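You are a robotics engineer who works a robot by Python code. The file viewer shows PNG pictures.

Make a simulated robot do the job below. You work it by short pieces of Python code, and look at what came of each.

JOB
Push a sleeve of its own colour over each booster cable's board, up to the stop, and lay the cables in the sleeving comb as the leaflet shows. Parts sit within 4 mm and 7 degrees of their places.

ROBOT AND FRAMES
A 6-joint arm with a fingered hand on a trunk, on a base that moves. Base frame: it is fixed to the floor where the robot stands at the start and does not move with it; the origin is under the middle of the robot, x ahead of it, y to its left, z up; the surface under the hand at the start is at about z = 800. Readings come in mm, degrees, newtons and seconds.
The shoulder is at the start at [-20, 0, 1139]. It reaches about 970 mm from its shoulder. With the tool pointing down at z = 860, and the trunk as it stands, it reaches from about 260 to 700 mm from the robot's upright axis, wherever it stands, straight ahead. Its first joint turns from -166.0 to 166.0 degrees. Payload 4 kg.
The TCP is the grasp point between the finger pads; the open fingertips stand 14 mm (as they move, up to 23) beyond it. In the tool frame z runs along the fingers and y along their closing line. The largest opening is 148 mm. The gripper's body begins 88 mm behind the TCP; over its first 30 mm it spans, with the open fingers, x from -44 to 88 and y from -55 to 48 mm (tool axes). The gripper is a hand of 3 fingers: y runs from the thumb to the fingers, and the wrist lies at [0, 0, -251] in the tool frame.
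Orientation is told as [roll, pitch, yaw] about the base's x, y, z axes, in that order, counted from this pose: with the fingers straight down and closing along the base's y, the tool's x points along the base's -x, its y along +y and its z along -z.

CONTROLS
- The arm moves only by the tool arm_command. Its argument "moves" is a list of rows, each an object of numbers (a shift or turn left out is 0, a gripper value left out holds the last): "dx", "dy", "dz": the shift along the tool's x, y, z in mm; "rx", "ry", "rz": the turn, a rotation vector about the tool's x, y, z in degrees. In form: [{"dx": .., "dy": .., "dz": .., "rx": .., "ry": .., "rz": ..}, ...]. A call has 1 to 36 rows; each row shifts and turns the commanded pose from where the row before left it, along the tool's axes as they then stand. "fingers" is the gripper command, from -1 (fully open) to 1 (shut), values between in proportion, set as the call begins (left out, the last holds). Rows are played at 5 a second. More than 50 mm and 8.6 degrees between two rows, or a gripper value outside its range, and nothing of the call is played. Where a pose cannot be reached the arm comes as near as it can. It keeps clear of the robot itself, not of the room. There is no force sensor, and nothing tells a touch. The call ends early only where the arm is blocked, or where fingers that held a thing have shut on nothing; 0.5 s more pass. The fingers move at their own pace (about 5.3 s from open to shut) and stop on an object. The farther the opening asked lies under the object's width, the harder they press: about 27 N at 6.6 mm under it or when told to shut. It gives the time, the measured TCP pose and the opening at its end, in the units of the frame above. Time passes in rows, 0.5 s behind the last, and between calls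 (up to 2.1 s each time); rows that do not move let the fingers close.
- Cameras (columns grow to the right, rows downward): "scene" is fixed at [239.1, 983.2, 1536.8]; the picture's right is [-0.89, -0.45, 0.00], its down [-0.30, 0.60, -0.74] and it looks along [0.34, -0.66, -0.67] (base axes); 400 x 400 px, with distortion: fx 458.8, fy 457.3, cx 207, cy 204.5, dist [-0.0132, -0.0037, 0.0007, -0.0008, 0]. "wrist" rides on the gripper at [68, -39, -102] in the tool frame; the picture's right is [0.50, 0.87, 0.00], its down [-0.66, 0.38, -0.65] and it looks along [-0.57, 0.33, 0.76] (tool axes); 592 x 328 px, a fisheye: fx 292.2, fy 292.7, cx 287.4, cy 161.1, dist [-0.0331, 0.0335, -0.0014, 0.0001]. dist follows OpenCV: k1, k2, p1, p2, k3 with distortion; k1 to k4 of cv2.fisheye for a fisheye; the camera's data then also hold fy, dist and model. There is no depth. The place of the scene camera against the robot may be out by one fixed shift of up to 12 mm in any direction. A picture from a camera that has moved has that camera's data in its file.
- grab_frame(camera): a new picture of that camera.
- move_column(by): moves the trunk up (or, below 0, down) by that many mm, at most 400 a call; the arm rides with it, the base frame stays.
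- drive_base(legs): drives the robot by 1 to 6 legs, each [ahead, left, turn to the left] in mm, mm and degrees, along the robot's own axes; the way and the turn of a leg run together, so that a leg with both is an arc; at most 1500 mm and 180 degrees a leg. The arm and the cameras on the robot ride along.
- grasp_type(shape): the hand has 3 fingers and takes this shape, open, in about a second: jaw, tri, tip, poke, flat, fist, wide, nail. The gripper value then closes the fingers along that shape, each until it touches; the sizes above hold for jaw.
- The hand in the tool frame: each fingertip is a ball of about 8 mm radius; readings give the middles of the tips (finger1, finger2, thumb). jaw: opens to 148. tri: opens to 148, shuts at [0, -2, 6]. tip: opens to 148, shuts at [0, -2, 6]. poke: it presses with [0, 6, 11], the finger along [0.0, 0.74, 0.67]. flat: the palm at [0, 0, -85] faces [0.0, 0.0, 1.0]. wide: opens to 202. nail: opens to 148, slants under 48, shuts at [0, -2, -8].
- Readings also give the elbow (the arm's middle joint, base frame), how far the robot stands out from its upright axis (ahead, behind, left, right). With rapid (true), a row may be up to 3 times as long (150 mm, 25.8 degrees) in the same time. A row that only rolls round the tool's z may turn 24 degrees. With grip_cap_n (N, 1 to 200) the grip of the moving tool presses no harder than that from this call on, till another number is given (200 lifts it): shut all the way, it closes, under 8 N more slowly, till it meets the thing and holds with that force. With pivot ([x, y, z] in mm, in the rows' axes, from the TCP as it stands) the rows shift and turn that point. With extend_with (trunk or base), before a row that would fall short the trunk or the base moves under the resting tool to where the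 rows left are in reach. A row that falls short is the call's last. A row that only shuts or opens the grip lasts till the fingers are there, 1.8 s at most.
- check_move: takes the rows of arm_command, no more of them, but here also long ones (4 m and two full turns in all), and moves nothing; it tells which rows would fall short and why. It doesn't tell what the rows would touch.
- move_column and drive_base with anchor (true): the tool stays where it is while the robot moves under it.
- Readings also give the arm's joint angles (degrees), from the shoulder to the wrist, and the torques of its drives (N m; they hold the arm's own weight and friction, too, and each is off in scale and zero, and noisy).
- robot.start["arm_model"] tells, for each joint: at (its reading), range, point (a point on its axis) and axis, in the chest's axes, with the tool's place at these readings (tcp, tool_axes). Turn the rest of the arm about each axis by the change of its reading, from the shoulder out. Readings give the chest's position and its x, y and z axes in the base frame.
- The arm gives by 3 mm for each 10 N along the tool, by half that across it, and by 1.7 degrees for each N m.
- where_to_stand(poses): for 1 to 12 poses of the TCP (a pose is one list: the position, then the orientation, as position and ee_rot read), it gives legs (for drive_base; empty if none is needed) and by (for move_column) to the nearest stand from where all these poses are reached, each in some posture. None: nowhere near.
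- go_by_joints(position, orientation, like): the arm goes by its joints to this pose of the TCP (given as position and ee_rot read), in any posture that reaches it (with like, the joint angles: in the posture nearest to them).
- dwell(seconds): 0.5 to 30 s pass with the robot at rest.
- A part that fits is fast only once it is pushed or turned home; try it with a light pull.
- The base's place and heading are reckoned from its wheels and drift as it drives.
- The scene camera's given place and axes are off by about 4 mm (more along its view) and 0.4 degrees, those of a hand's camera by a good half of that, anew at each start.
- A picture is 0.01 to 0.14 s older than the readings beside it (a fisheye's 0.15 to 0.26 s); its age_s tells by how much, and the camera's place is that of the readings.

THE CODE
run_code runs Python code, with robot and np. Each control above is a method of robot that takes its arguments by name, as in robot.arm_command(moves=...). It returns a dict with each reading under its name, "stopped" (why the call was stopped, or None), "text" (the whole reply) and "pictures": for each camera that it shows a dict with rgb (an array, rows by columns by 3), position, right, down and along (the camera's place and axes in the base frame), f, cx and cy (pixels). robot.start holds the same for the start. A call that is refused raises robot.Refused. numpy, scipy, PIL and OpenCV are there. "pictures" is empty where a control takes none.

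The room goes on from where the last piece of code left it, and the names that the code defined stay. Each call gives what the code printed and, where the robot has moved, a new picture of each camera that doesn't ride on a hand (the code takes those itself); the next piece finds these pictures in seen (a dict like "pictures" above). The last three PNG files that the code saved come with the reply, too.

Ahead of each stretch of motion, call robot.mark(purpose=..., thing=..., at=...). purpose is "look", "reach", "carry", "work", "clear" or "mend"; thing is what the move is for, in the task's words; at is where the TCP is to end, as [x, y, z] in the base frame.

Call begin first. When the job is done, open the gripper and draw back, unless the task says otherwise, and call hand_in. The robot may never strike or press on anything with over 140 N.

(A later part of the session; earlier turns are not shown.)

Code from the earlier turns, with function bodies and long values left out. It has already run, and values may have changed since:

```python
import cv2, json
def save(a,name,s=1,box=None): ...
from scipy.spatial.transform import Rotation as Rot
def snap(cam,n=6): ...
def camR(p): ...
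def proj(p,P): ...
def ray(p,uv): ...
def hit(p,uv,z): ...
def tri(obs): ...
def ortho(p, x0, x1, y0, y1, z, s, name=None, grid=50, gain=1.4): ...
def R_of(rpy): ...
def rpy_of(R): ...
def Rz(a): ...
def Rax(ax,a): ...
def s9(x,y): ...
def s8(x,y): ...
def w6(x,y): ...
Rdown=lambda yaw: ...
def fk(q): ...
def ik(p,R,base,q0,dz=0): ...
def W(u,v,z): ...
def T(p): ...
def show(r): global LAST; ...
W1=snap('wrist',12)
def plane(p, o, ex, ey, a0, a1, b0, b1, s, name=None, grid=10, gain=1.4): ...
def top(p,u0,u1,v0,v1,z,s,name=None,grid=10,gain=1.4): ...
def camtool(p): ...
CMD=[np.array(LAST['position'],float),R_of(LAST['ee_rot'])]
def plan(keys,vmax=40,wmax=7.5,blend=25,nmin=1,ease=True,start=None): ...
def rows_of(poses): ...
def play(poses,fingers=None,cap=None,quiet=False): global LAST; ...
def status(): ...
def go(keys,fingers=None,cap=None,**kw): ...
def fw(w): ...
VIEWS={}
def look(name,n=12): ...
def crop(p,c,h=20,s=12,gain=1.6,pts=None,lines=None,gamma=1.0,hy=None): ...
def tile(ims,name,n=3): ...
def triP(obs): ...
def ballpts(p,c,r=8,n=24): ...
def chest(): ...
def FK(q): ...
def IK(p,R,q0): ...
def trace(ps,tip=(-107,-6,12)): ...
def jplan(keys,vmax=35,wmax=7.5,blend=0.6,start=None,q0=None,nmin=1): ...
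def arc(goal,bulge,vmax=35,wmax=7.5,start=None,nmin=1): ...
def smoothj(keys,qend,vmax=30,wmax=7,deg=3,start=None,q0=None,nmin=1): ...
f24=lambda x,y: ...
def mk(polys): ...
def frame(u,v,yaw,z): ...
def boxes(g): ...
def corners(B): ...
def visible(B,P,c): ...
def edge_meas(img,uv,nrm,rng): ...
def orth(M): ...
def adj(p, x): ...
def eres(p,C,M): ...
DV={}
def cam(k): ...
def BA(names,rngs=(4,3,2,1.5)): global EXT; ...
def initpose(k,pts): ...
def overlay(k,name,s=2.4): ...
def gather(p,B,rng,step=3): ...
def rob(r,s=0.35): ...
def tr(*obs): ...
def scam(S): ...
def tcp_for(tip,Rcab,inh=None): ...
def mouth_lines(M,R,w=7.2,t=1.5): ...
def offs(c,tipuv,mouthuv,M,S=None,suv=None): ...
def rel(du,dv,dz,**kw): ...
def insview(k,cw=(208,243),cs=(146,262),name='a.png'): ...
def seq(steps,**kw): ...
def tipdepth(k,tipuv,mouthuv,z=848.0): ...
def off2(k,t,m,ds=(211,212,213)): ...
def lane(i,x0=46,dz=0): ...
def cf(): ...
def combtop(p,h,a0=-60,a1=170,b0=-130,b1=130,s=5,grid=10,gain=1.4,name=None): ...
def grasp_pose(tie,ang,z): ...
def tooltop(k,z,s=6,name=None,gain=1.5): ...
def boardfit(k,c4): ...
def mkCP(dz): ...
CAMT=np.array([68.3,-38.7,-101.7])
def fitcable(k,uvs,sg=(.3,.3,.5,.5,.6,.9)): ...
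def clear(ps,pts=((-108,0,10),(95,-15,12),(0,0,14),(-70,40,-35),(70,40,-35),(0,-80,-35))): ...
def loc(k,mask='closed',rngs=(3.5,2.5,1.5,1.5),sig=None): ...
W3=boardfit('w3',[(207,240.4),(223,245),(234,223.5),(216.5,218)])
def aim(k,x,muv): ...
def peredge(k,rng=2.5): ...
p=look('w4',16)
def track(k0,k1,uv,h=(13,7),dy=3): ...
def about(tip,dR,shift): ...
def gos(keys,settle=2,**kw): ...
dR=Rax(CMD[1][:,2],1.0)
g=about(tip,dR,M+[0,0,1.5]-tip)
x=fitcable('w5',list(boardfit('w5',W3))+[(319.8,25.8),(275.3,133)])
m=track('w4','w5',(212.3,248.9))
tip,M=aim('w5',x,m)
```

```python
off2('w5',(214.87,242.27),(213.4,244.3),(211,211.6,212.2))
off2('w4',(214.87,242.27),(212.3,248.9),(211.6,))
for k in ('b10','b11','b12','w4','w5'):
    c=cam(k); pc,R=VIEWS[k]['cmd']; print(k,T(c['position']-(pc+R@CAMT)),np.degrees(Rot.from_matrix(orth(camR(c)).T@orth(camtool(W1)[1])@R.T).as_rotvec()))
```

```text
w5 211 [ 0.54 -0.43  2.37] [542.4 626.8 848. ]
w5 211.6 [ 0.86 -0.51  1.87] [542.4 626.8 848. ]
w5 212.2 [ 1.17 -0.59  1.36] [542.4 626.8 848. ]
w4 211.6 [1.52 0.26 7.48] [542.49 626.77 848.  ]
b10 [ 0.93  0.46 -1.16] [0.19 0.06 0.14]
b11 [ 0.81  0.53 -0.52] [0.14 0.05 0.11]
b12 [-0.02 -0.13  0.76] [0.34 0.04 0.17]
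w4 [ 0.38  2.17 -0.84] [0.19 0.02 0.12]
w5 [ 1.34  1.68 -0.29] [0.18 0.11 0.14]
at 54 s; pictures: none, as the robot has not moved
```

```python
r=seq([(-0.95,0.55,-0.2),(0,0,-0.8),(0,0,-1.5),(0,0,-2.2),(0,0,0)])
c,S=insview('w6',cw=(215,240),cs=(132,274))
```

```text
t 55.3 pos(uv) [530.1 619.7 953.9] err [-0.9  0.5  1.6] roterr(tool) [0.03 0.22 0.08] w 10.6
  tips [[4.7, 2.8, 5.3], [-4.7, 4.4, 5.3], [-0.6, -17.3, 6.0]] q [-43.0, 54.1, 0.0, 130.6, 43.3, -100.6, 97.7] tau [-1.21, -15.48, 0.35, 0.0, -0.09, 0.29, 0.06] chest [83.2, 388.4, 1142.8]
w6 cam in measured tool [  68.7   -39.03 -101.67] in cmd tool [  69.91  -39.47 -102.81]
loc w6 [ 1.01  0.11  0.18 -0.    0.07 -0.02] 501 0.12 cam in cmd [  69.48  -38.52 -103.29]
cam [ 427.74  653.42 1024.1 ]
at 55 s; pictures: scene, a.png
```

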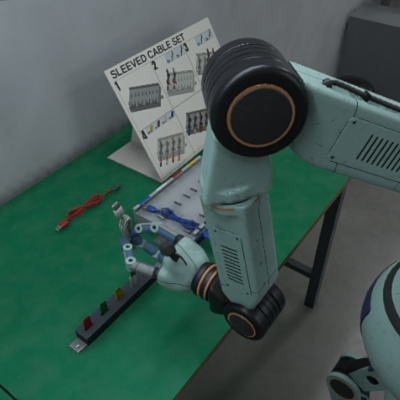

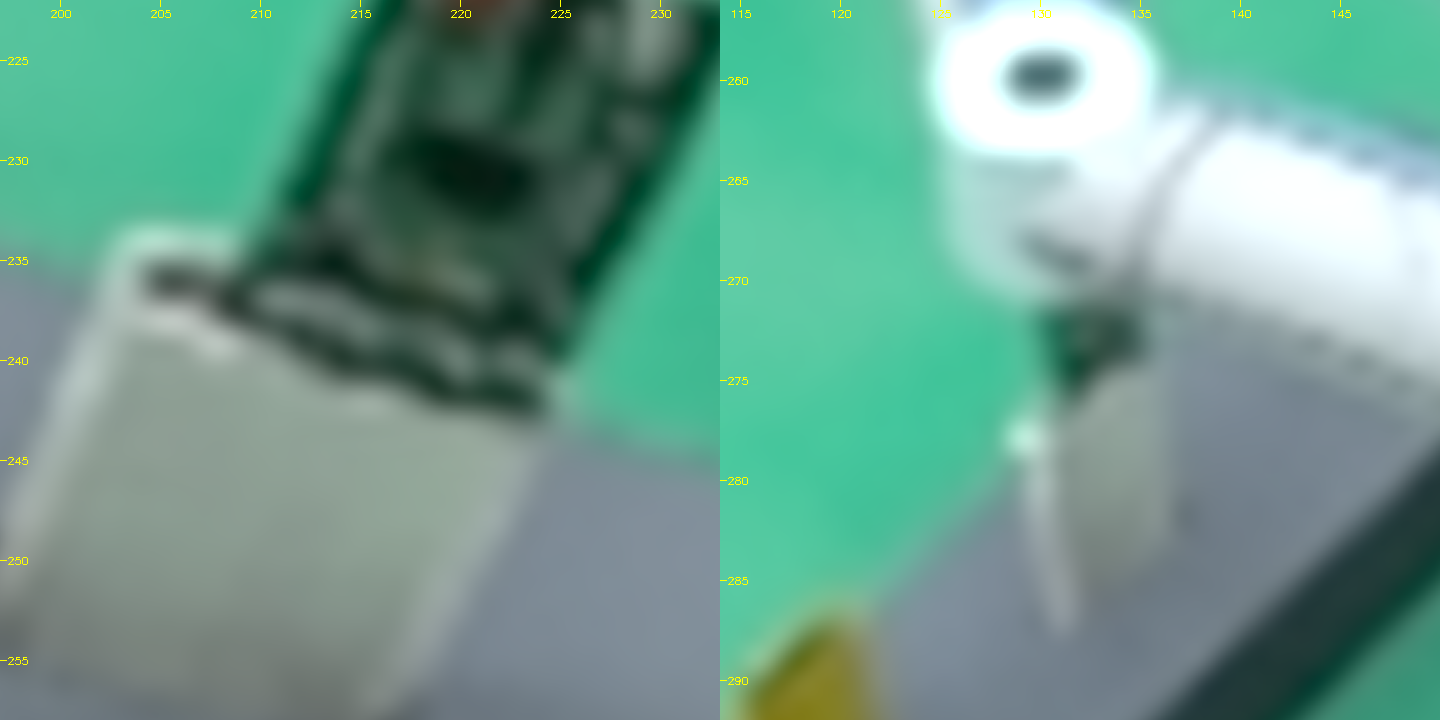

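```python
d=tipdepth('w6',(215.3,240.9),(213.8,238.8))
r=seq([(0.3,0.3,1.6),(1.0,0.9,0),(0,0,-0.5),(0,0,0)])
c,S=insview('w7',cw=(215,240),cs=(132,274))
```

```text
w6 tip [540.73 625.35 848.  ] mouth [542.12 626.68 848.  ] off [-1.39 -1.33  0.  ] range 211.11
t 56.2 pos(uv) [532.4 621.3 955.9] err [0.1 0.9 2.5] roterr(tool) [0.03 0.12 0.09] w 10.6
  tips [[4.7, 2.8, 5.3], [-4.7, 4.4, 5.3], [0.3, -16.6, 4.6]] q [-42.9, 54.0, 0.0, 130.2, 43.1, -100.2, 97.3] tau [-1.82, -16.78, 0.41, -0.11, -0.08, -0.14, -0.03] chest [83.3, 388.4, 1142.7]
w7 cam in measured tool [  67.01  -39.   -101.31] in cmd tool [  69.26  -39.99 -101.36]
loc w7 [ 0.69  0.24  0.64  0.03 -0.06  0.07] 485 0.12 cam in cmd [  68.33  -39.11 -101.57]
cam [ 430.77  655.28 1024.11]
at 56 s; pictures: scene, a.png
```

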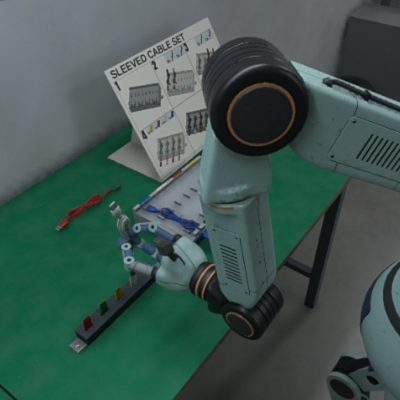

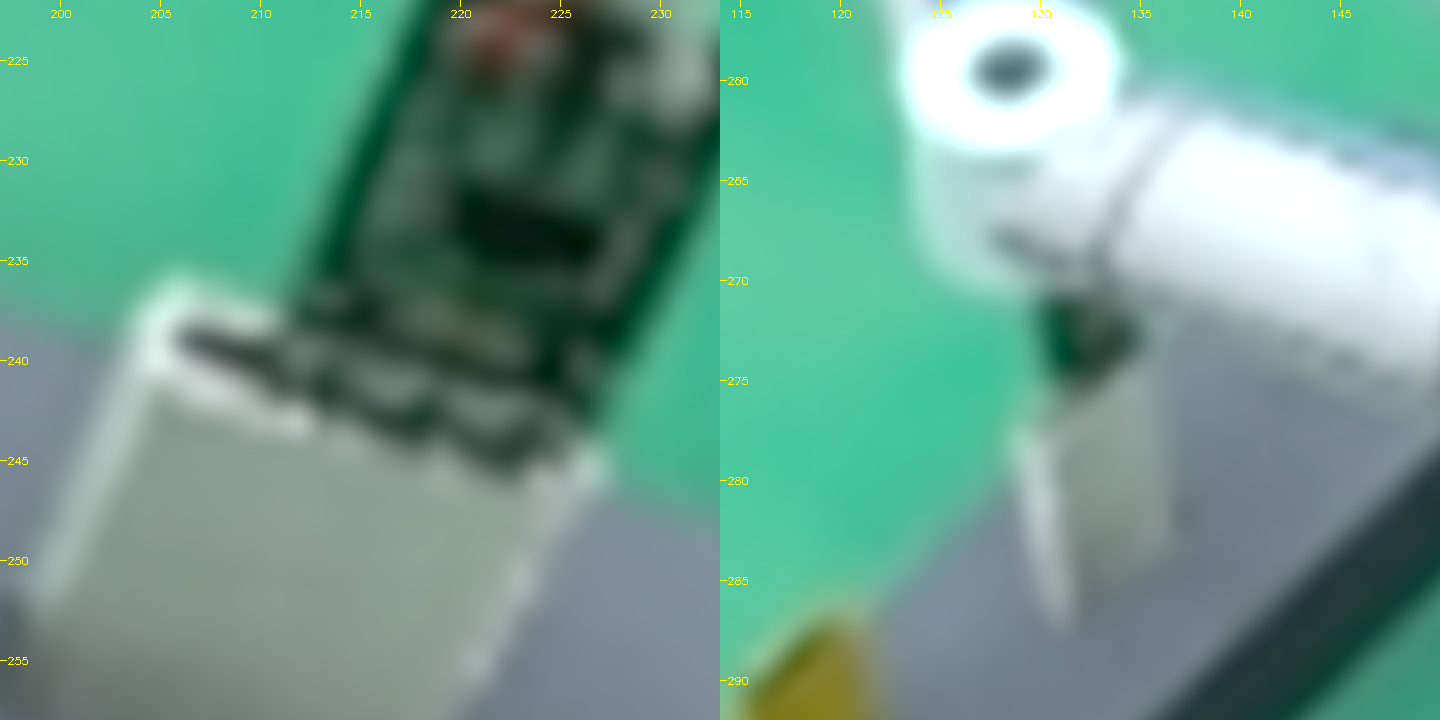

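```python
robot.mark(purpose='mend',thing='white cable\'s board off the sleeve\'s lip',at=(CMD[0]+W(0,0,2.3)).tolist())
r=seq([(0,0,2.3),(0,0,0),(0,0,0)])
c,S=insview('w8',cw=(215,240),cs=(132,274))
def trackboard(k0,k1,tipuv):
    a=VIEWS[k0]['rgb'].astype(np.float32); b=VIEWS[k1]['rgb'].astype(np.float32)
    X,Y=np.meshgrid(np.arange(-12,13),np.arange(-19,-6)); X,Y=X-0.45*Y,Y+0.3*X
    smp=lambda im,c: cv2.remap(im,(X+c[0]).astype(np.float32),(Y+c[1]).astype(np.float32),cv2.INTER_CUBIC)
    A=smp(a,tipuv); best=np.array(tipuv,float)
    for rng,st in ((5,1),(1,.1)):
        cs=[best+[i,j] for i in np.arange(-rng,rng+1e-6,st) for j in np.arange(-rng,rng+1e-6,st)]
        best=cs[int(np.argmin([((lambda B:B*A.mean()/B.mean()-A)(smp(b,c))**2).mean() for c in cs]))]
    return best
T0=(214.87,242.27)
for k in ('w5','w6','w7','w8'): print(k,trackboard('w4',k,T0),proj(cam(k),W(542.45,626.8,848)))
m=track('w4','w8',(212.3,248.9)); print(m)
off2('w8',trackboard('w4','w8',T0),m,(211.6,))
```

```text
t 56.9 pos(uv) [533.7 619.7 955.9] err [ 1.5 -0.7  0.2] roterr(tool) [ 0.02 -0.01 -0.01] w 10.6
  tips [[4.7, 2.8, 5.3], [-4.7, 4.4, 5.3], [0.3, -16.6, 4.6]] q [-42.9, 53.6, 0.0, 130.4, 43.1, -99.9, 97.1] tau [-1.87, -18.56, 0.48, -0.9, 0.05, -1.33, 0.02] chest [83.5, 388.5, 1142.7]
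w8 cam in measured tool [  67.3   -40.77 -101.37] in cmd tool [ 67.54 -40.1  -99.89]
loc w8 [ 1.17  0.37 -0.42 -0.04  0.01  0.1 ] 492 0.12 cam in cmd [  67.37  -39.1  -100.99]
cam [ 431.36  655.34 1025.45]
w5 [214.87 242.27] [213.41 244.25]
w6 [215.67 241.07] [213.71 238.38]
w7 [216.97 243.97] [215.36 242.03]
w8 [216.07 241.97] [214.79 243.14]
[213.9 243.7]
w8 211.6 [ 1.69 -1.28  0.39] [541.78 627.37 848.  ]
at 57 s; pictures: scene, a.png
```

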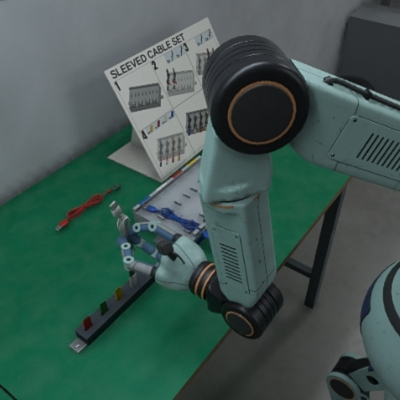

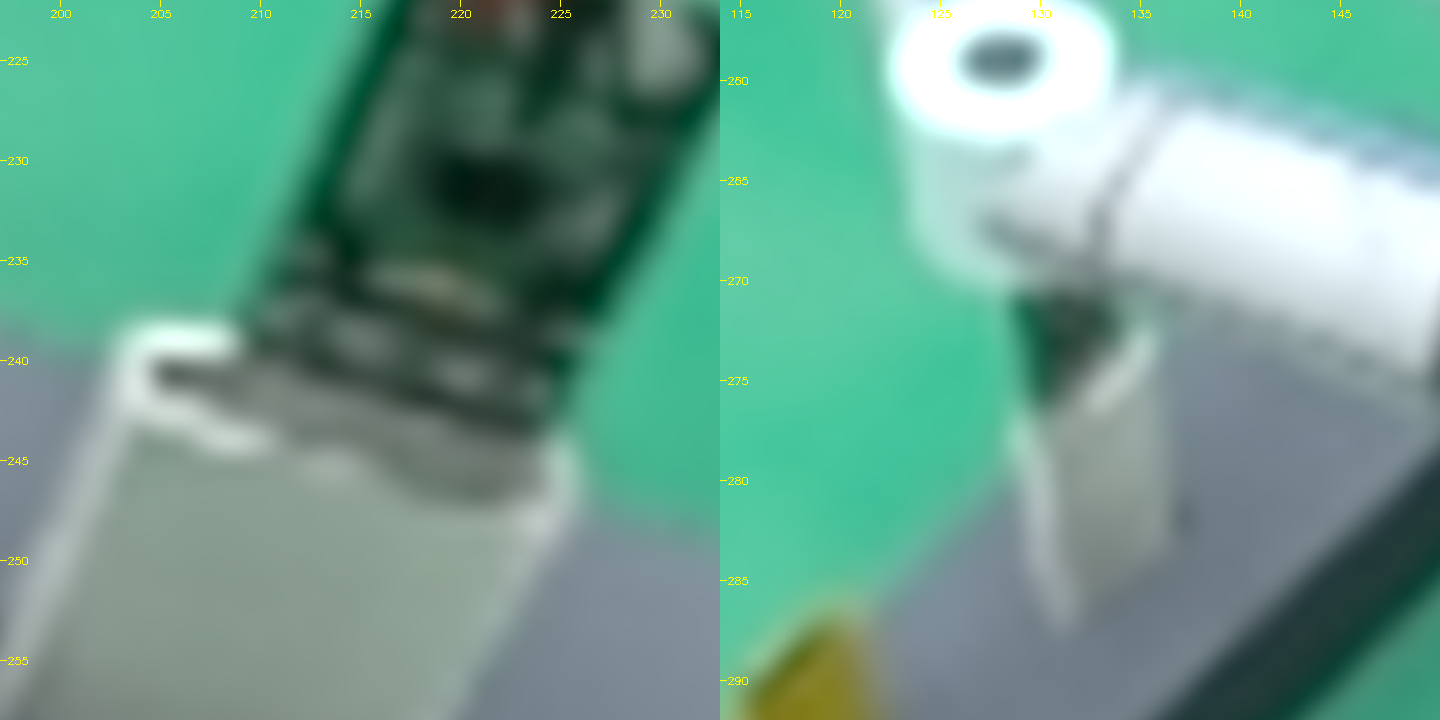

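```python
robot.mark(purpose='work',thing='white sleeve over the white cable\'s board',at=(CMD[0]+W(-1.4,1.05,-37)).tolist())
r=seq([(-1.4,1.05,0.2),(0,0,0),(0,0,0)])
c,S=insview('w9',cw=(215,240),cs=(132,274))
def cerr(k): 
    pc,R=VIEWS[k]['cmd']; return T(cam(k)['position']-(pc+R@CAMT))
t=trackboard('w4','w9',T0); m=track('w4','w9',(212.3,248.9)); print(t,m,proj(c,W(542.15,627.1,848)),cerr('w9'))
off2('w9',t,proj(c,W(542.15,627.1,848)),(211.6,))
```

```text
t 57.7 pos(uv) [532.7 621.8 955.4] err [ 1.8  0.3 -0.5] roterr(tool) [ 0.02 -0.02 -0.01] w 10.6
  tips [[4.7, 2.8, 5.3], [-4.7, 4.4, 5.3], [0.3, -16.6, 4.6]] q [-43.1, 53.6, 0.0, 130.5, 43.3, -100.0, 97.2] tau [-1.75, -18.07, 0.18, -1.05, 0.04, -1.31, 0.0] chest [83.6, 388.6, 1142.7]
w9 cam in measured tool [  68.59  -38.15 -101.83] in cmd tool [ 68.07 -38.45 -99.99]
loc w9 [ 0.17  0.59 -0.35 -0.04 -0.01  0.04] 494 0.12 cam in cmd [  67.22  -38.21 -101.18]
cam [ 429.76  655.51 1025.43]
[216.07 241.97] [212.8 245.9] [214.95 241.82] [ 0.52 -0.41 -1.12]
w9 211.6 [-0.14 -0.75  0.44] [542.15 627.1  848.  ]
at 58 s; pictures: scene, a.png
```

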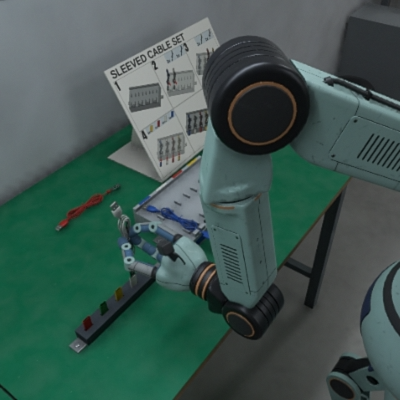

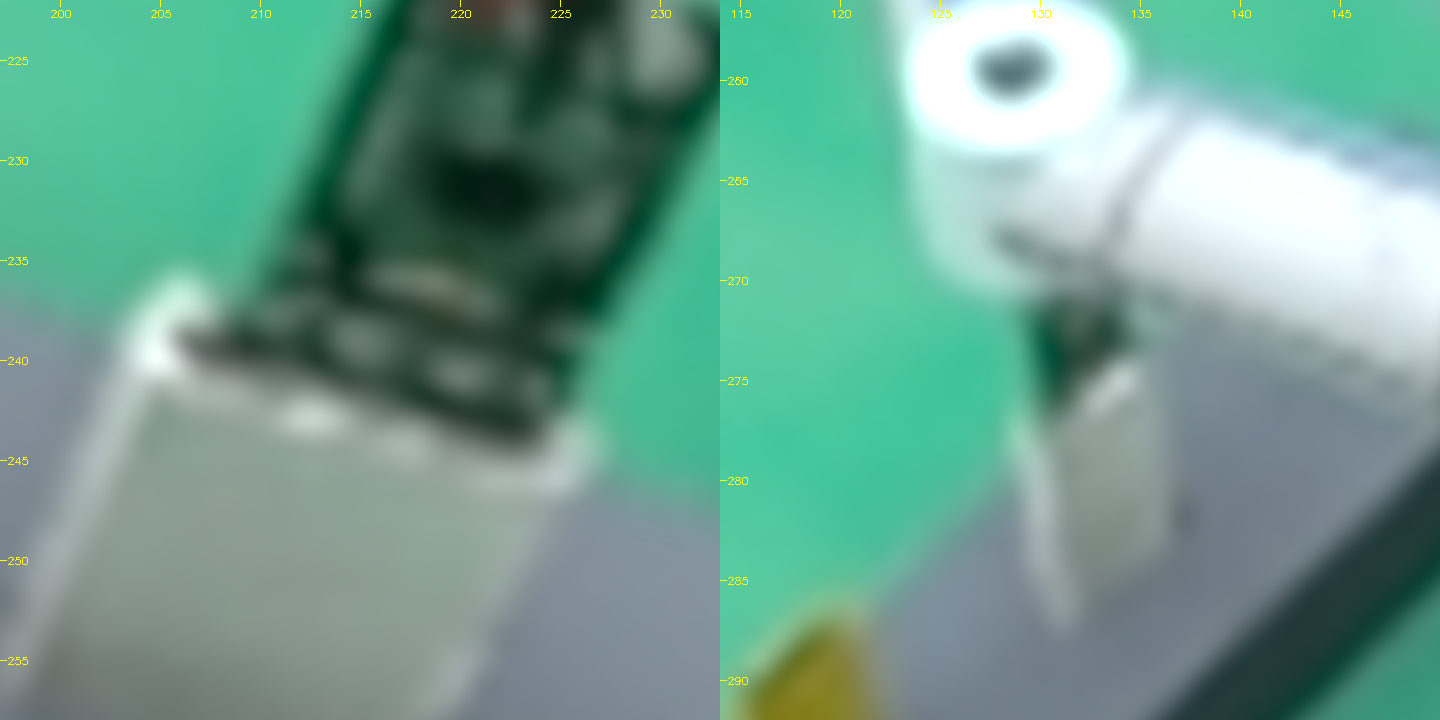

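```python
r=seq([(0,0.3,-1.5),(0,0,-2.2)])
if r['joint torques'][5]<-0.9:
    r=seq([(0.2,0,-4),(0.2,0,-6),(0,0,-7),(0,0,-7),(0,0,-5),(0,0,-3),(0,0,-2),(0,0,0)])
c,S=insview('w10',cw=(222,226),cs=(132,274))
```

```text
t 58.6 pos(uv) [532.3 620.9 952.5] err [ 1.5 -0.8  0.3] roterr(tool) [ 0.02 -0.01 -0.01] w 10.6
  tips [[4.7, 2.8, 5.3], [-4.7, 4.4, 5.3], [0.3, -16.6, 4.6]] q [-43.1, 54.3, 0.0, 130.2, 43.3, -100.2, 97.4] tau [-1.75, -18.4, 0.23, -1.11, 0.02, -1.41, 0.07] chest [83.5, 388.5, 1142.7]
t 60.2 pos(uv) [532.6 622.6 920.5] err [1.3 0.8 2.3] roterr(tool) [-0.07  0.19  0.08] w 10.6
  tips [[4.7, 2.8, 5.3], [-4.7, 4.4, 5.3], [0.3, -16.6, 4.6]] q [-42.6, 59.8, 0.0, 126.7, 43.2, -102.0, 99.0] tau [-1.75, -16.02, 0.37, 0.16, -0.11, 0.18, 0.02] chest [83.2, 388.4, 1142.8]
w10 cam in measured tool [  68.48  -38.2  -100.15] in cmd tool [ 70.41 -39.26 -99.01]
loc w10 [ 0.62  1.08 -0.75 -0.08 -0.02  0.06] 480 0.12 cam in cmd [  69.67  -38.57 -100.83]
cam [430.5  655.98 990.21]
at 60 s; pictures: scene, a.png
```

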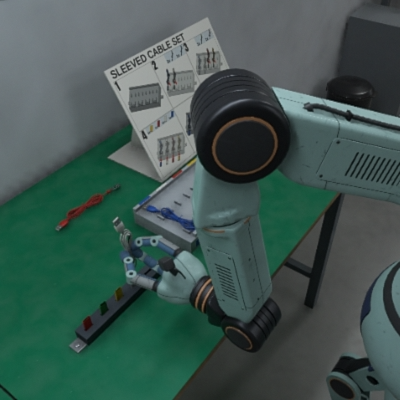

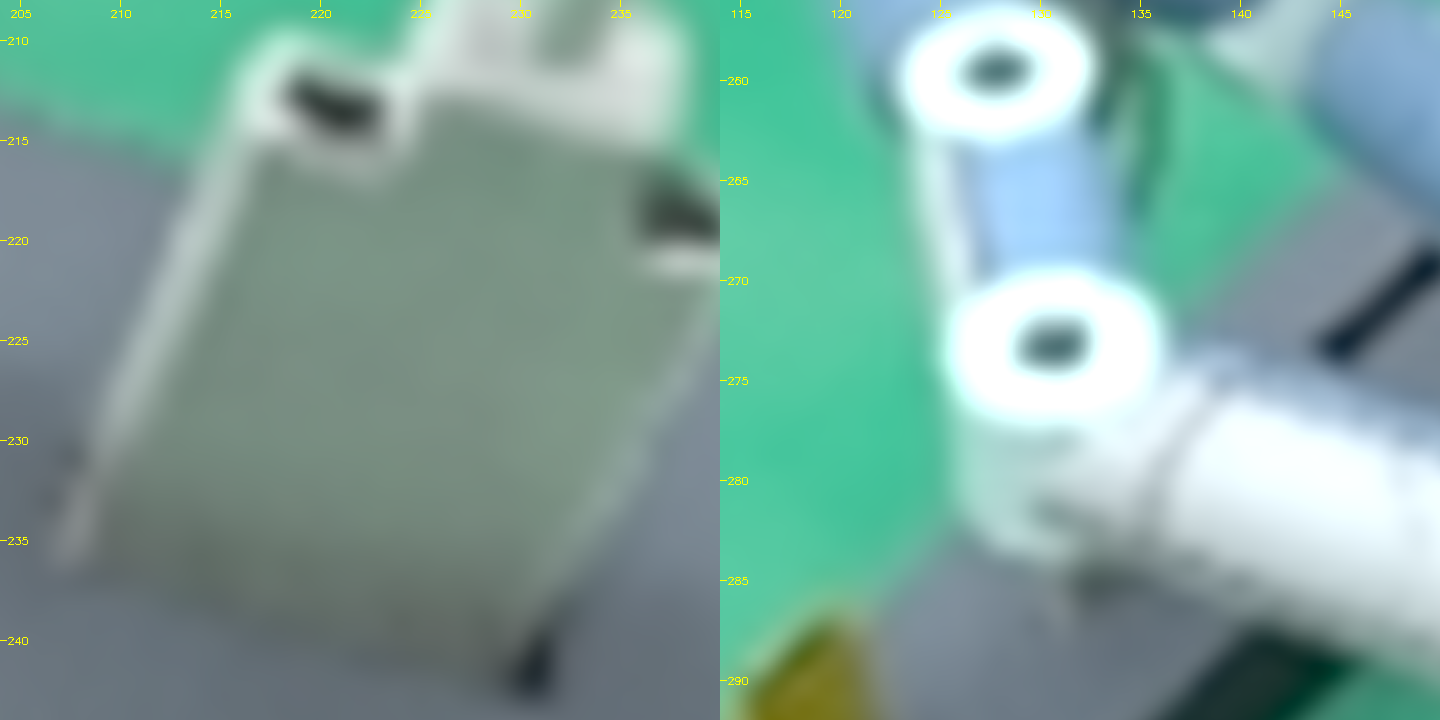

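```python
r=seq([(0,0,-1.2),(0,0,-1.2),(0,0,0),(0,0,0),(0,0,3),(0,0,4),(0,0,4)])
c,S=insview('w11',cw=(224,226),cs=(132,274))
INH=np.array([-106.8,2.9,9.6,-0.3,0.3,-4.9])
g=tcp_for(*lane(1,x0=45,dz=24))
up=(CMD[0]+[0,0,28],CMD[1])
ps1=plan([up],vmax=11,ease=False)
ps=ps1+smoothj(arc(g,W(12,0,34),start=up),[0,40,0,100,0,35,94],start=up)
clear(ps,((-120,3,10),(95,-18,12),(0,0,14),(-70,40,-35),(0,-80,-35)))
print(robot.check_move(moves=rows_of(ps))['text'])
```

```text
t 62.0 pos(uv) [532.6 620.7 928.4] err [ 1.3 -1.1  1.6] roterr(tool) [-0.08  0.   -0.01] w 10.5
  tips [[4.7, 2.8, 5.3], [-4.7, 4.4, 5.3], [0.3, -16.6, 4.6]] q [-42.7, 58.4, 0.0, 127.7, 43.1, -101.5, 98.6] tau [-2.04, -19.0, 0.23, -0.37, 0.11, -1.2, 0.02] chest [83.5, 388.5, 1142.7]
w11 cam in measured tool [  68.11  -39.45 -101.32] in cmd tool [ 69.76 -38.65 -99.93]
loc w11 [-0.2   1.43  1.18 -0.02 -0.05  0.04] 505 0.12 cam in cmd [  67.3   -37.92 -100.52]
cam [430.82 655.51 996.39]
[542. 628. 816.] | [ 543.  632. 1032.] | [545. 622. 936.] | [496. 588. 863.] | [497. 702. 942.]
[542. 628. 826.] | [ 543.  632. 1042.] | [545. 622. 946.] | [496. 588. 872.] | [497. 702. 951.]
[542. 628. 835.] | [ 543.  632. 1051.] | [545. 622. 955.] | [496. 588. 882.] | [497. 702. 961.]
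[540. 621. 836.] | [ 553.  625. 1052.] | [550. 615. 956.] | [497. 581. 885.] | [502. 695. 964.]
[534. 606. 839.] | [ 570.  608. 1052.] | [557. 598. 957.] | [496. 565. 893.] | [511. 679. 971.]
[525. 589. 842.] | [ 584.  592. 1050.] | [560. 582. 956.] | [493. 549. 899.] | [516. 662. 976.]
[516. 572. 844.] | [ 596.  575. 1045.] | [563. 565. 954.] | [490. 532. 904.] | [521. 646. 978.]
[508. 556. 846.] | [ 606.  559. 1038.] | [565. 549. 951.] | [488. 516. 908.] | [525. 630. 979.]
[501. 541. 848.] | [ 617.  544. 1030.] | [568. 534. 948.] | [487. 501. 912.] | [530. 614. 979.]
[495. 528. 850.] | [ 627.  530. 1022.] | [570. 520. 944.] | [487. 486. 914.] | [536. 600. 978.]
[490. 515. 852.] | [ 636.  516. 1012.] | [573. 507. 939.] | [488. 473. 917.] | [541. 586. 978.]
[485. 502. 855.] | [ 644.  503. 1002.] | [575. 494. 934.] | [489. 460. 919.] | [546. 573. 976.]
[480. 490. 858.] | [651. 490. 990.] | [577. 481. 928.] | [489. 446. 920.] | [551. 559. 974.]
[474. 476. 860.] | [656. 476. 976.] | [577. 467. 921.] | [490. 432. 921.] | [555. 545. 970.]
[468. 461. 862.] | [661. 461. 959.] | [576. 453. 913.] | [490. 417. 921.] | [559. 530. 964.]
[462. 445. 863.] | [664. 446. 940.] | [575. 437. 903.] | [490. 401. 920.] | [563. 514. 955.]
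[458. 429. 864.] | [667. 430. 919.] | [575. 421. 891.] | [491. 385. 917.] | [568. 498. 944.]
[455. 412. 863.] | [669. 413. 895.] | [574. 404. 878.] | [494. 369. 914.] | [573. 482. 930.]
[453. 396. 862.] | [669. 397. 870.] | [573. 388. 864.] | [497. 354. 909.] | [578. 467. 914.]
[452. 388. 862.] | [668. 389. 859.] | [572. 380. 858.] | [499. 347. 907.] | [580. 459. 907.]
every row is in reach
fingertips at the last pose, as now bent (base frame): [[628.0, 282.0, 866.0], [619.0, 284.0, 866.0], [628.0, 303.0, 867.0]]
at 62 s; pictures: scene, a.png
```

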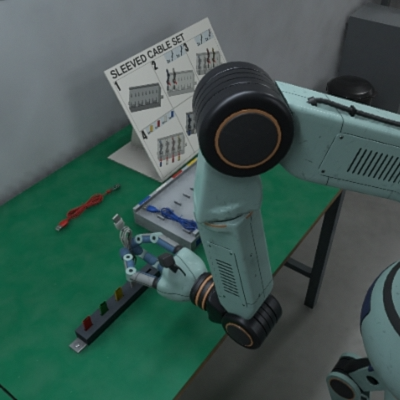

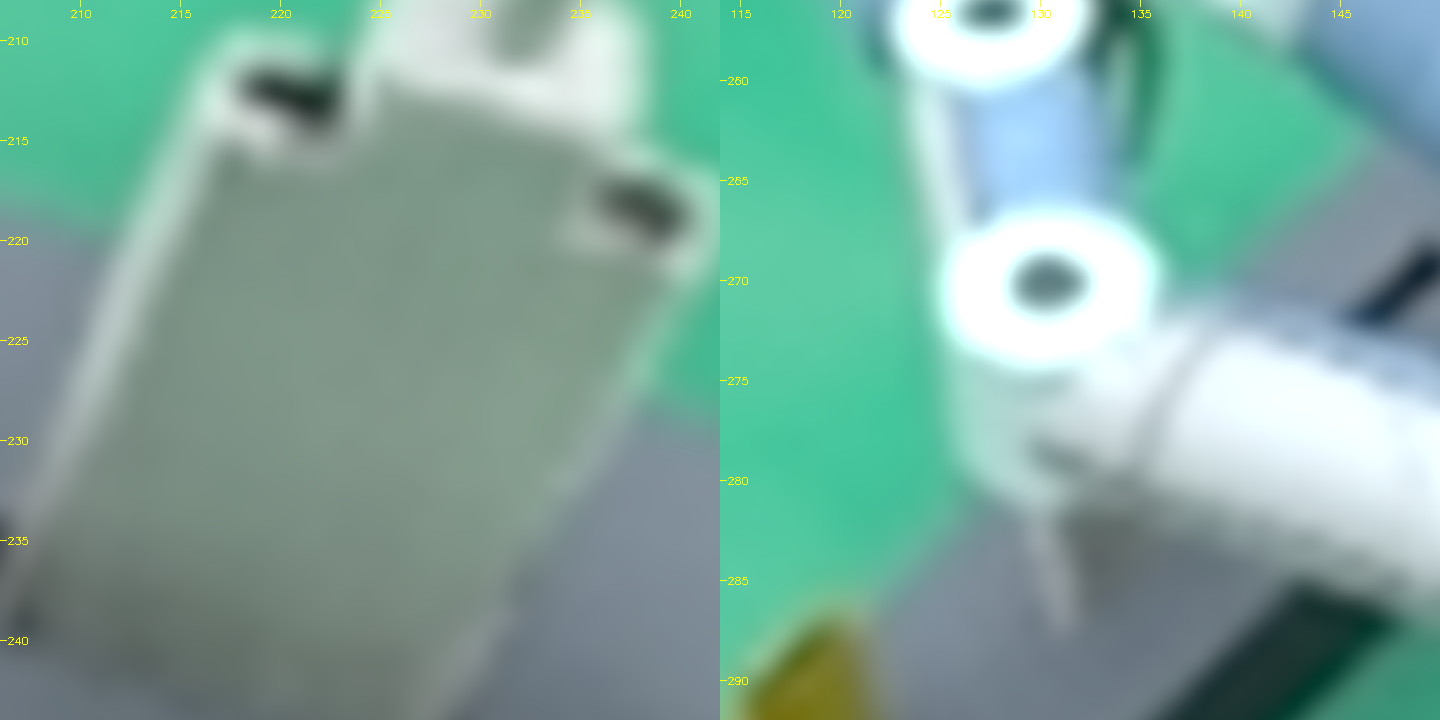

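```python
robot.mark(purpose='carry',thing='white booster cable with its sleeve',at=tcp_for(*lane(1,45,1.5))[0].tolist())
r=play(ps+[ps[-1]])
def laneview(k,i,hs,mask='closed',gain=1.3):
    p=look(k,10); p['S']=snap('scene',12); c=loc(k,mask); S=scam(p['S']); y=90-60*i
    tile([combtop(q,h,-65,170,y-30,y+30,5,gain=gain) for h in hs for q in (c,S)],'b.png',2*len(hs)); print(cerr(k)); return c,S
c,S=laneview('w12',1,(28.5,30.5))
overlay('w12','a.png')
```

```text
t 66.3 pos(uv) [571.3 379.7 872.7] err [-0.7 -0.2  1. ] roterr(tool) [-0.19 -0.09  0.12] w 10.5
  tips [[4.7, 2.8, 5.3], [-4.7, 4.4, 5.3], [0.3, -16.6, 4.6]] q [1.2, 37.3, 0.0, 100.1, 0.6, 36.2, 93.0] tau [-0.88, -20.48, 0.19, -5.37, -0.04, -0.21, 0.03] chest [83.6, 388.6, 1142.7]
w12 cam in measured tool [  68.61  -38.87 -101.61] in cmd tool [  68.12  -38.8  -102.4 ]
loc w12 [ 0.39 -0.51 -0.52  0.06 -0.06  0.07] 201 0.25 cam in cmd [  68.2   -38.84 -103.01]
[-0.08  0.15  1.31]
at 66 s; pictures: scene, b.png, a.png
```

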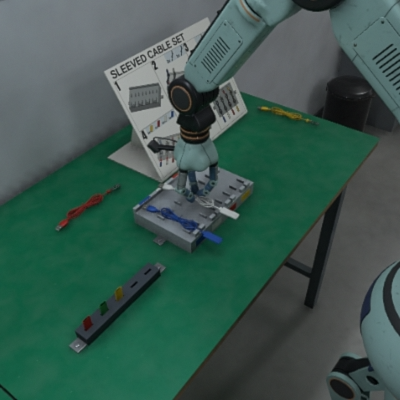

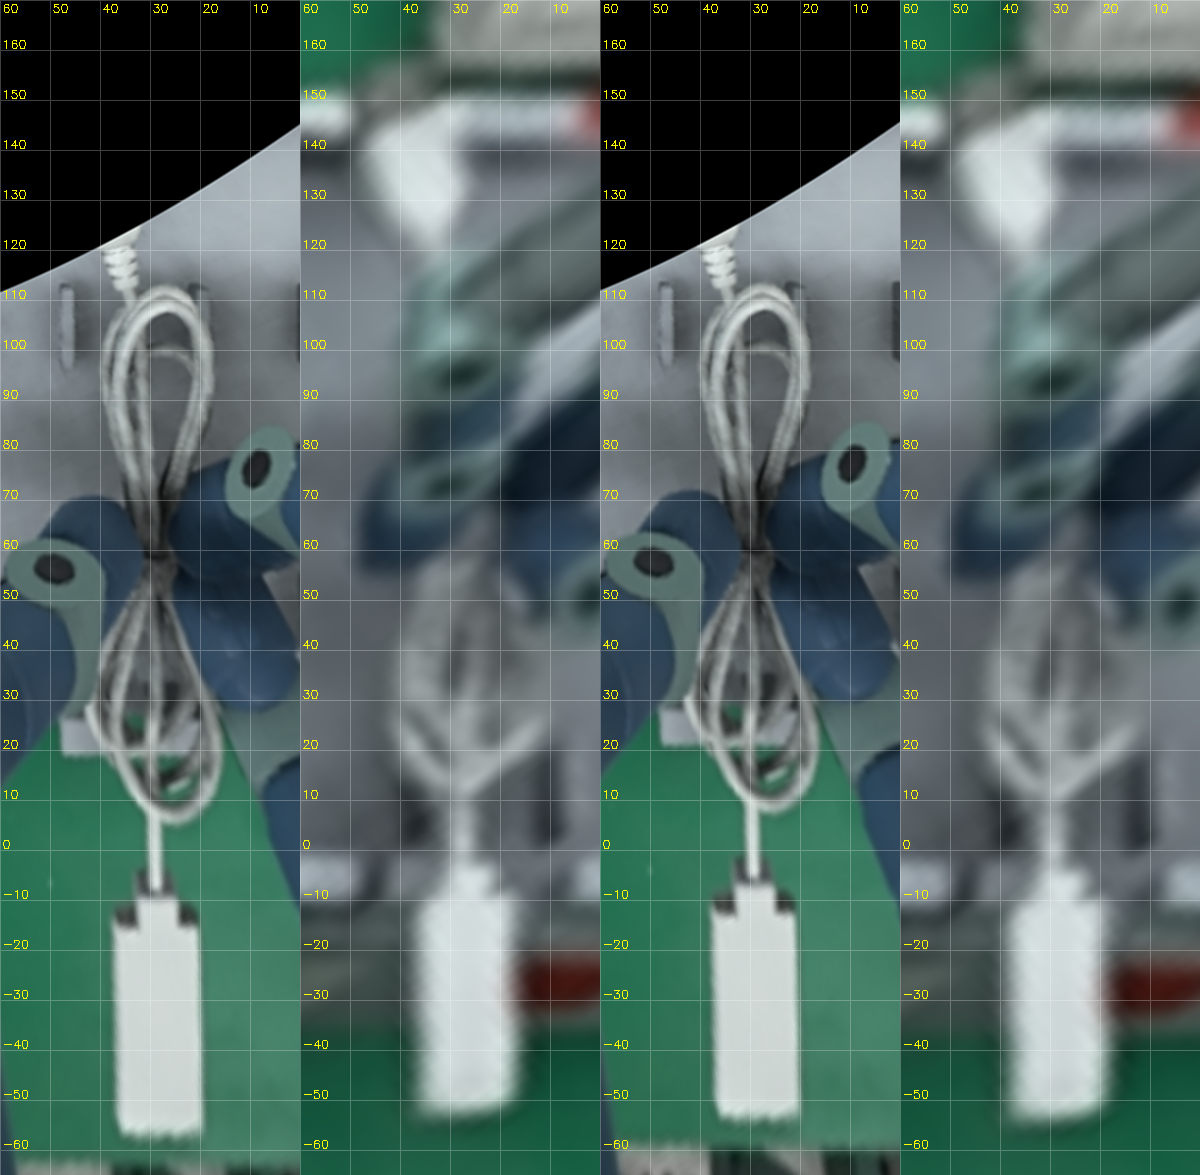

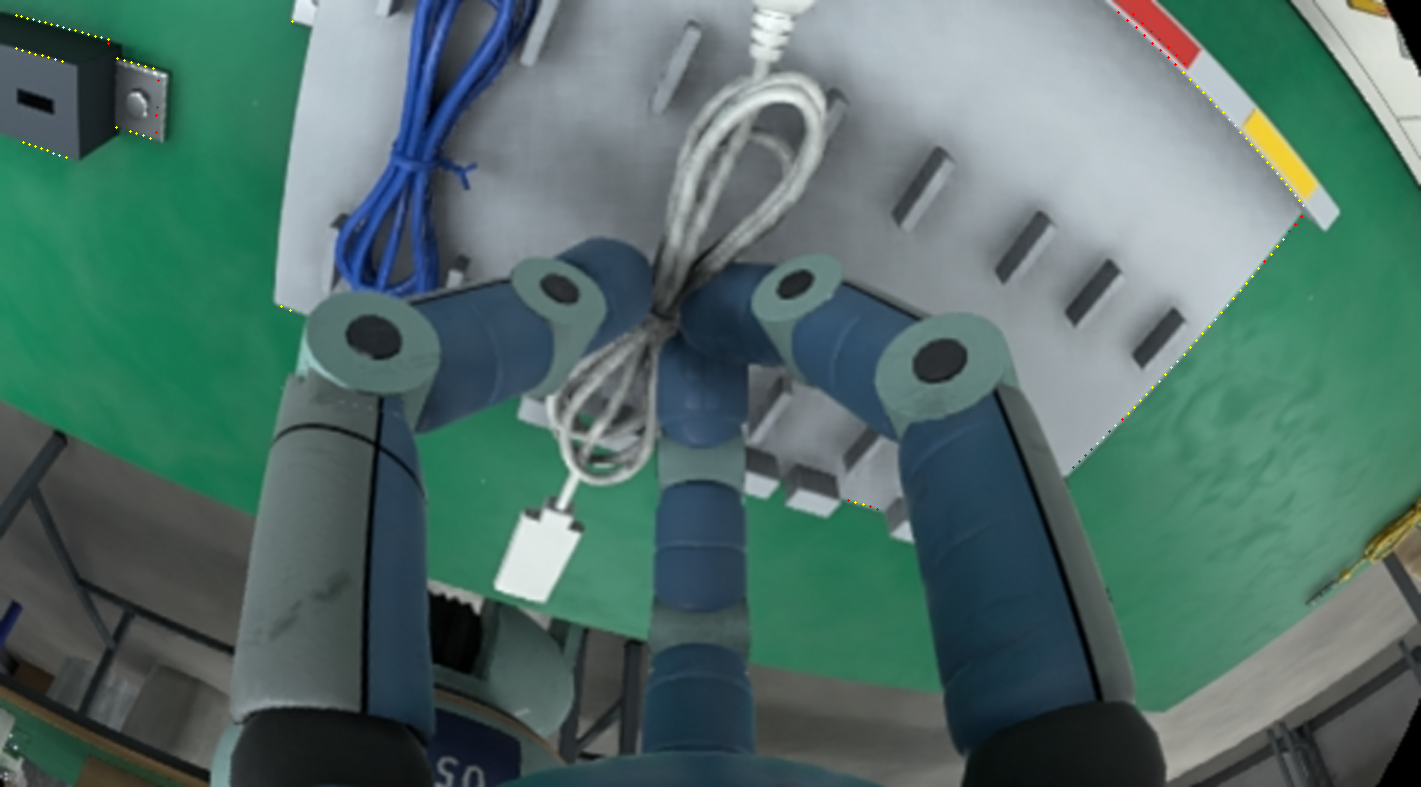

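```python
_boxes=boxes
def boxes(g):
    B=_boxes(g); C=frame(g['cu'],g['cv'],g['cy'],g['z0'])
    for i in range(4):
        for s in (-1,1):
            for a in (17,88.7):
                y=90-60*i+s*16.3; B.append((C,[a,y-1.5,g['ch']],[a+20,y+1.5,g['ch']+6],GUIDE))
    return B
GUIDE=0
DV.pop('w12'); c=loc('w12',rngs=(7,5,3,2,1.5)); overlay('w12','a.png'); peredge('w12')
tile([combtop(c,6,-10,170,-130,130,4),combtop(cam('b18'),6,-10,170,-130,130,4)],'b.png',1)
```

```text
loc w12 [-0.9  -0.8  -2.98  0.1  -0.04  0.  ] 254 0.13 cam in cmd [  69.15  -40.87 -104.67]
(0, 0, 1) 1 -0.5 0.0 [50.51 21.98  1.    0.04]
(0, 0, 4) 9 -0.12 0.09 [41.12 60.77 -0.57 -0.82]
(0, 1, 3) 26 0.0 0.08 [26.07 11.27  0.26 -0.97]
(0, 1, 5) 1 -1.37 0.0 [47.49 17.59 -0.43 -0.9 ]
(0, 4, 5) 14 -0.13 0.07 [32.02 47.92  1.   -0.03]
(0, 4, 6) 11 0.12 0.11 [19.92 62.4   0.33 -0.94]
(0, 5, 7) 14 -0.12 0.04 [17.17 22.77  0.28 -0.96]
(1, 4, 5) 10 -0.13 0.11 [68.4  45.18  1.    0.05]
(1, 4, 6) 8 -0.12 0.1 [58.3  55.55  0.31 -0.95]
(1, 5, 7) 10 0.13 0.12 [57.71 26.93  0.28 -0.96]
(2, 4, 5) 57 0.12 0.43 [493.78 144.94   0.74   0.67]
(2, 4, 6) 10 0.5 0.17 [311.76 193.96   0.31  -0.95]
(2, 6, 7) 41 0.0 0.25 [120.15  68.9    0.99   0.13]
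(3, 0, 2) 4 -2.37 0.0 [539.97  81.5    0.77  -0.64]
(3, 4, 6) 49 -0.12 0.67 [514.79  53.31   0.74  -0.67]
(4, 4, 6) 2 -1.0 0.0 [126.38   9.53   0.28  -0.96]
(4, 6, 7) 1 -0.62 0.0 [121.56   5.39   0.98   0.2 ]
at 66 s; pictures: a.png, b.png
```

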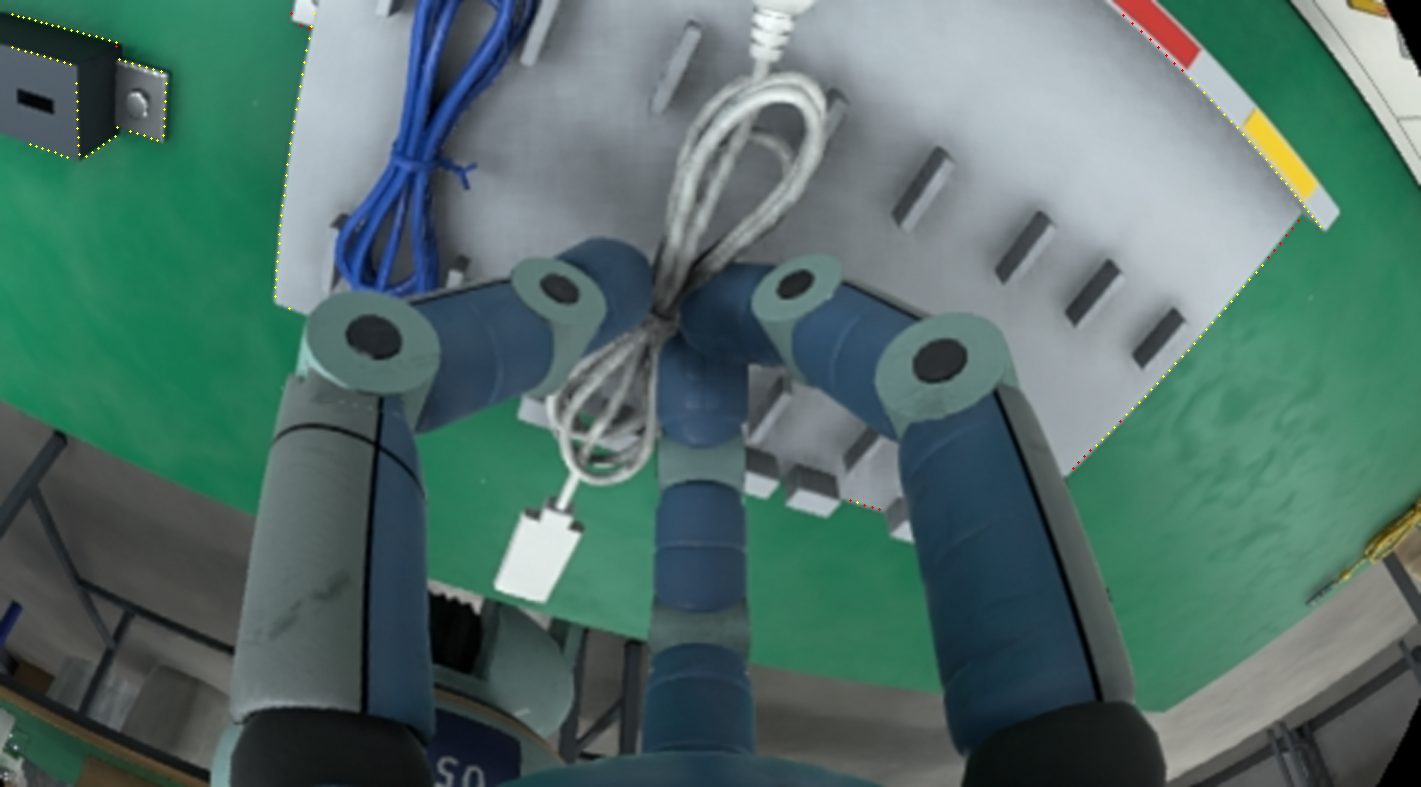

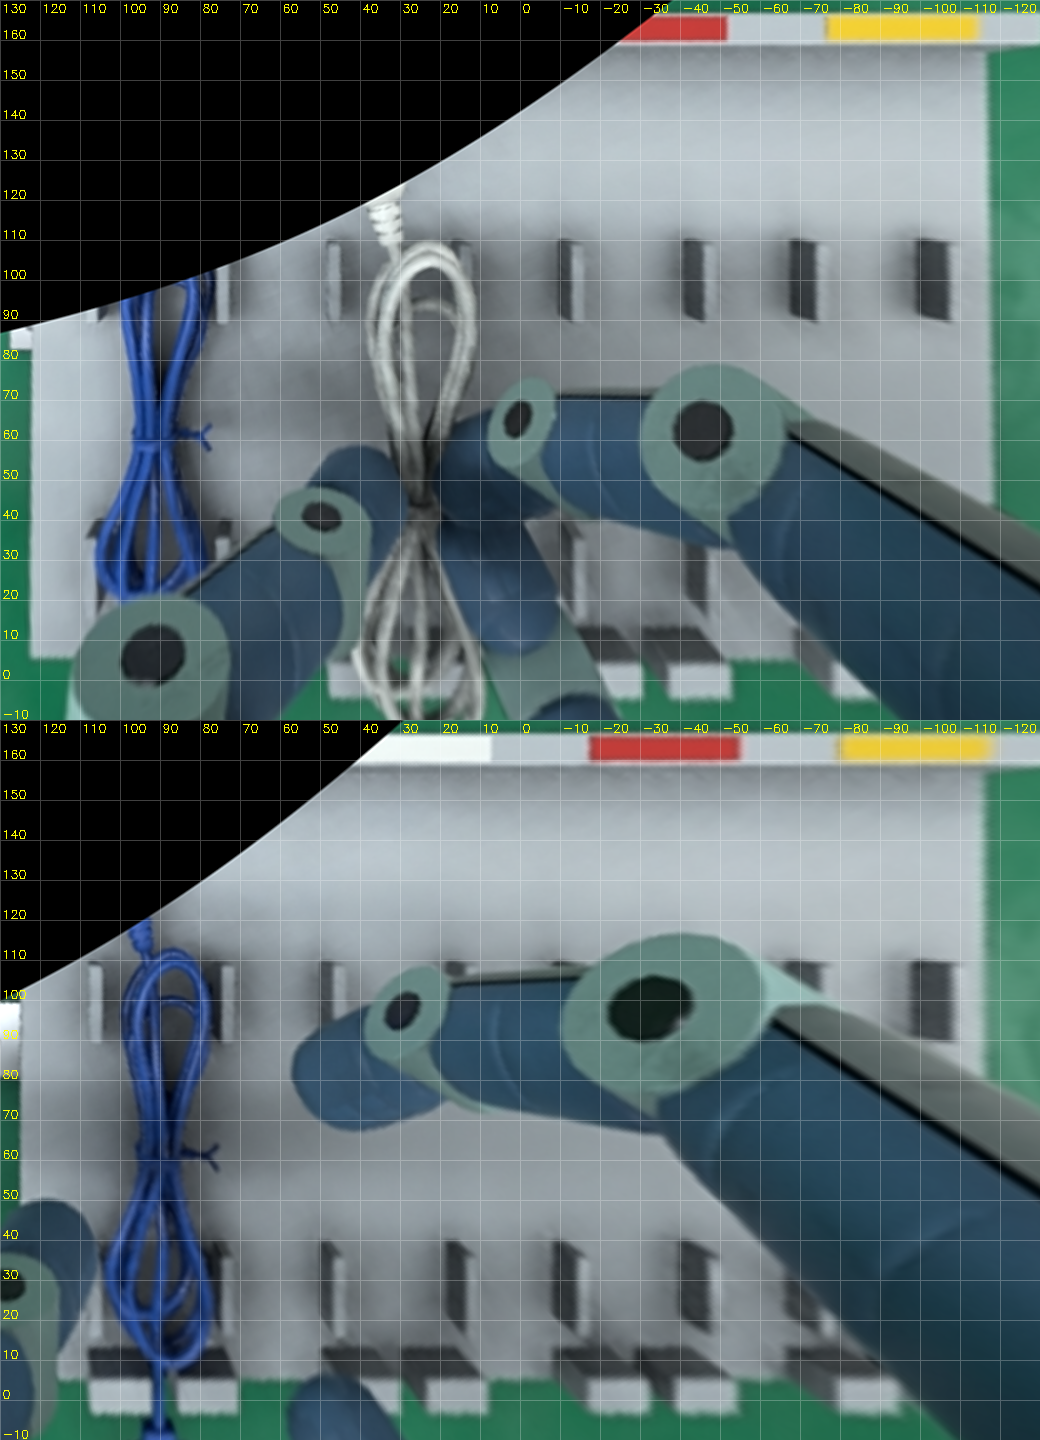

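```python
dz=848.3-CMD[0][2]
r=go([(CMD[0]+W(0.6,0.3,-6),Rz(-0.2)@CMD[1]),(CMD[0]+W(0.6,0.3,dz),Rz(-0.2)@CMD[1])],vmax=6,blend=3)
c,S=laneview('w13',1,(6.5,8.5))
save(VIEWS['w13']['rgb']*1.3,'a.png',2.4)
```

```text
t 68.0 pos(uv) [573.7 380.  851.2] err [ 1.  -0.1  2.9] roterr(tool) [ 0.01  0.21 -0.18] w 10.7
  tips [[5.3, 1.3, 3.6], [-4.7, 4.4, 5.3], [0.3, -16.6, 4.6]] q [1.2, 40.0, 0.0, 99.5, 0.8, 33.8, 92.9] tau [1.32, -16.75, 0.5, -3.77, -0.31, -0.36, 0.01] chest [83.1, 388.9, 1142.8]
w13 cam in measured tool [  68.47  -41.18 -102.11] in cmd tool [  68.98  -41.37 -105.27]
loc w13 [ 1.56 -0.49  0.14 -0.04  0.15  0.05] 227 0.11 cam in cmd [  69.26  -40.19 -105.39]
[1.12 1.37 3.69]
at 68 s; pictures: scene, b.png, a.png
```

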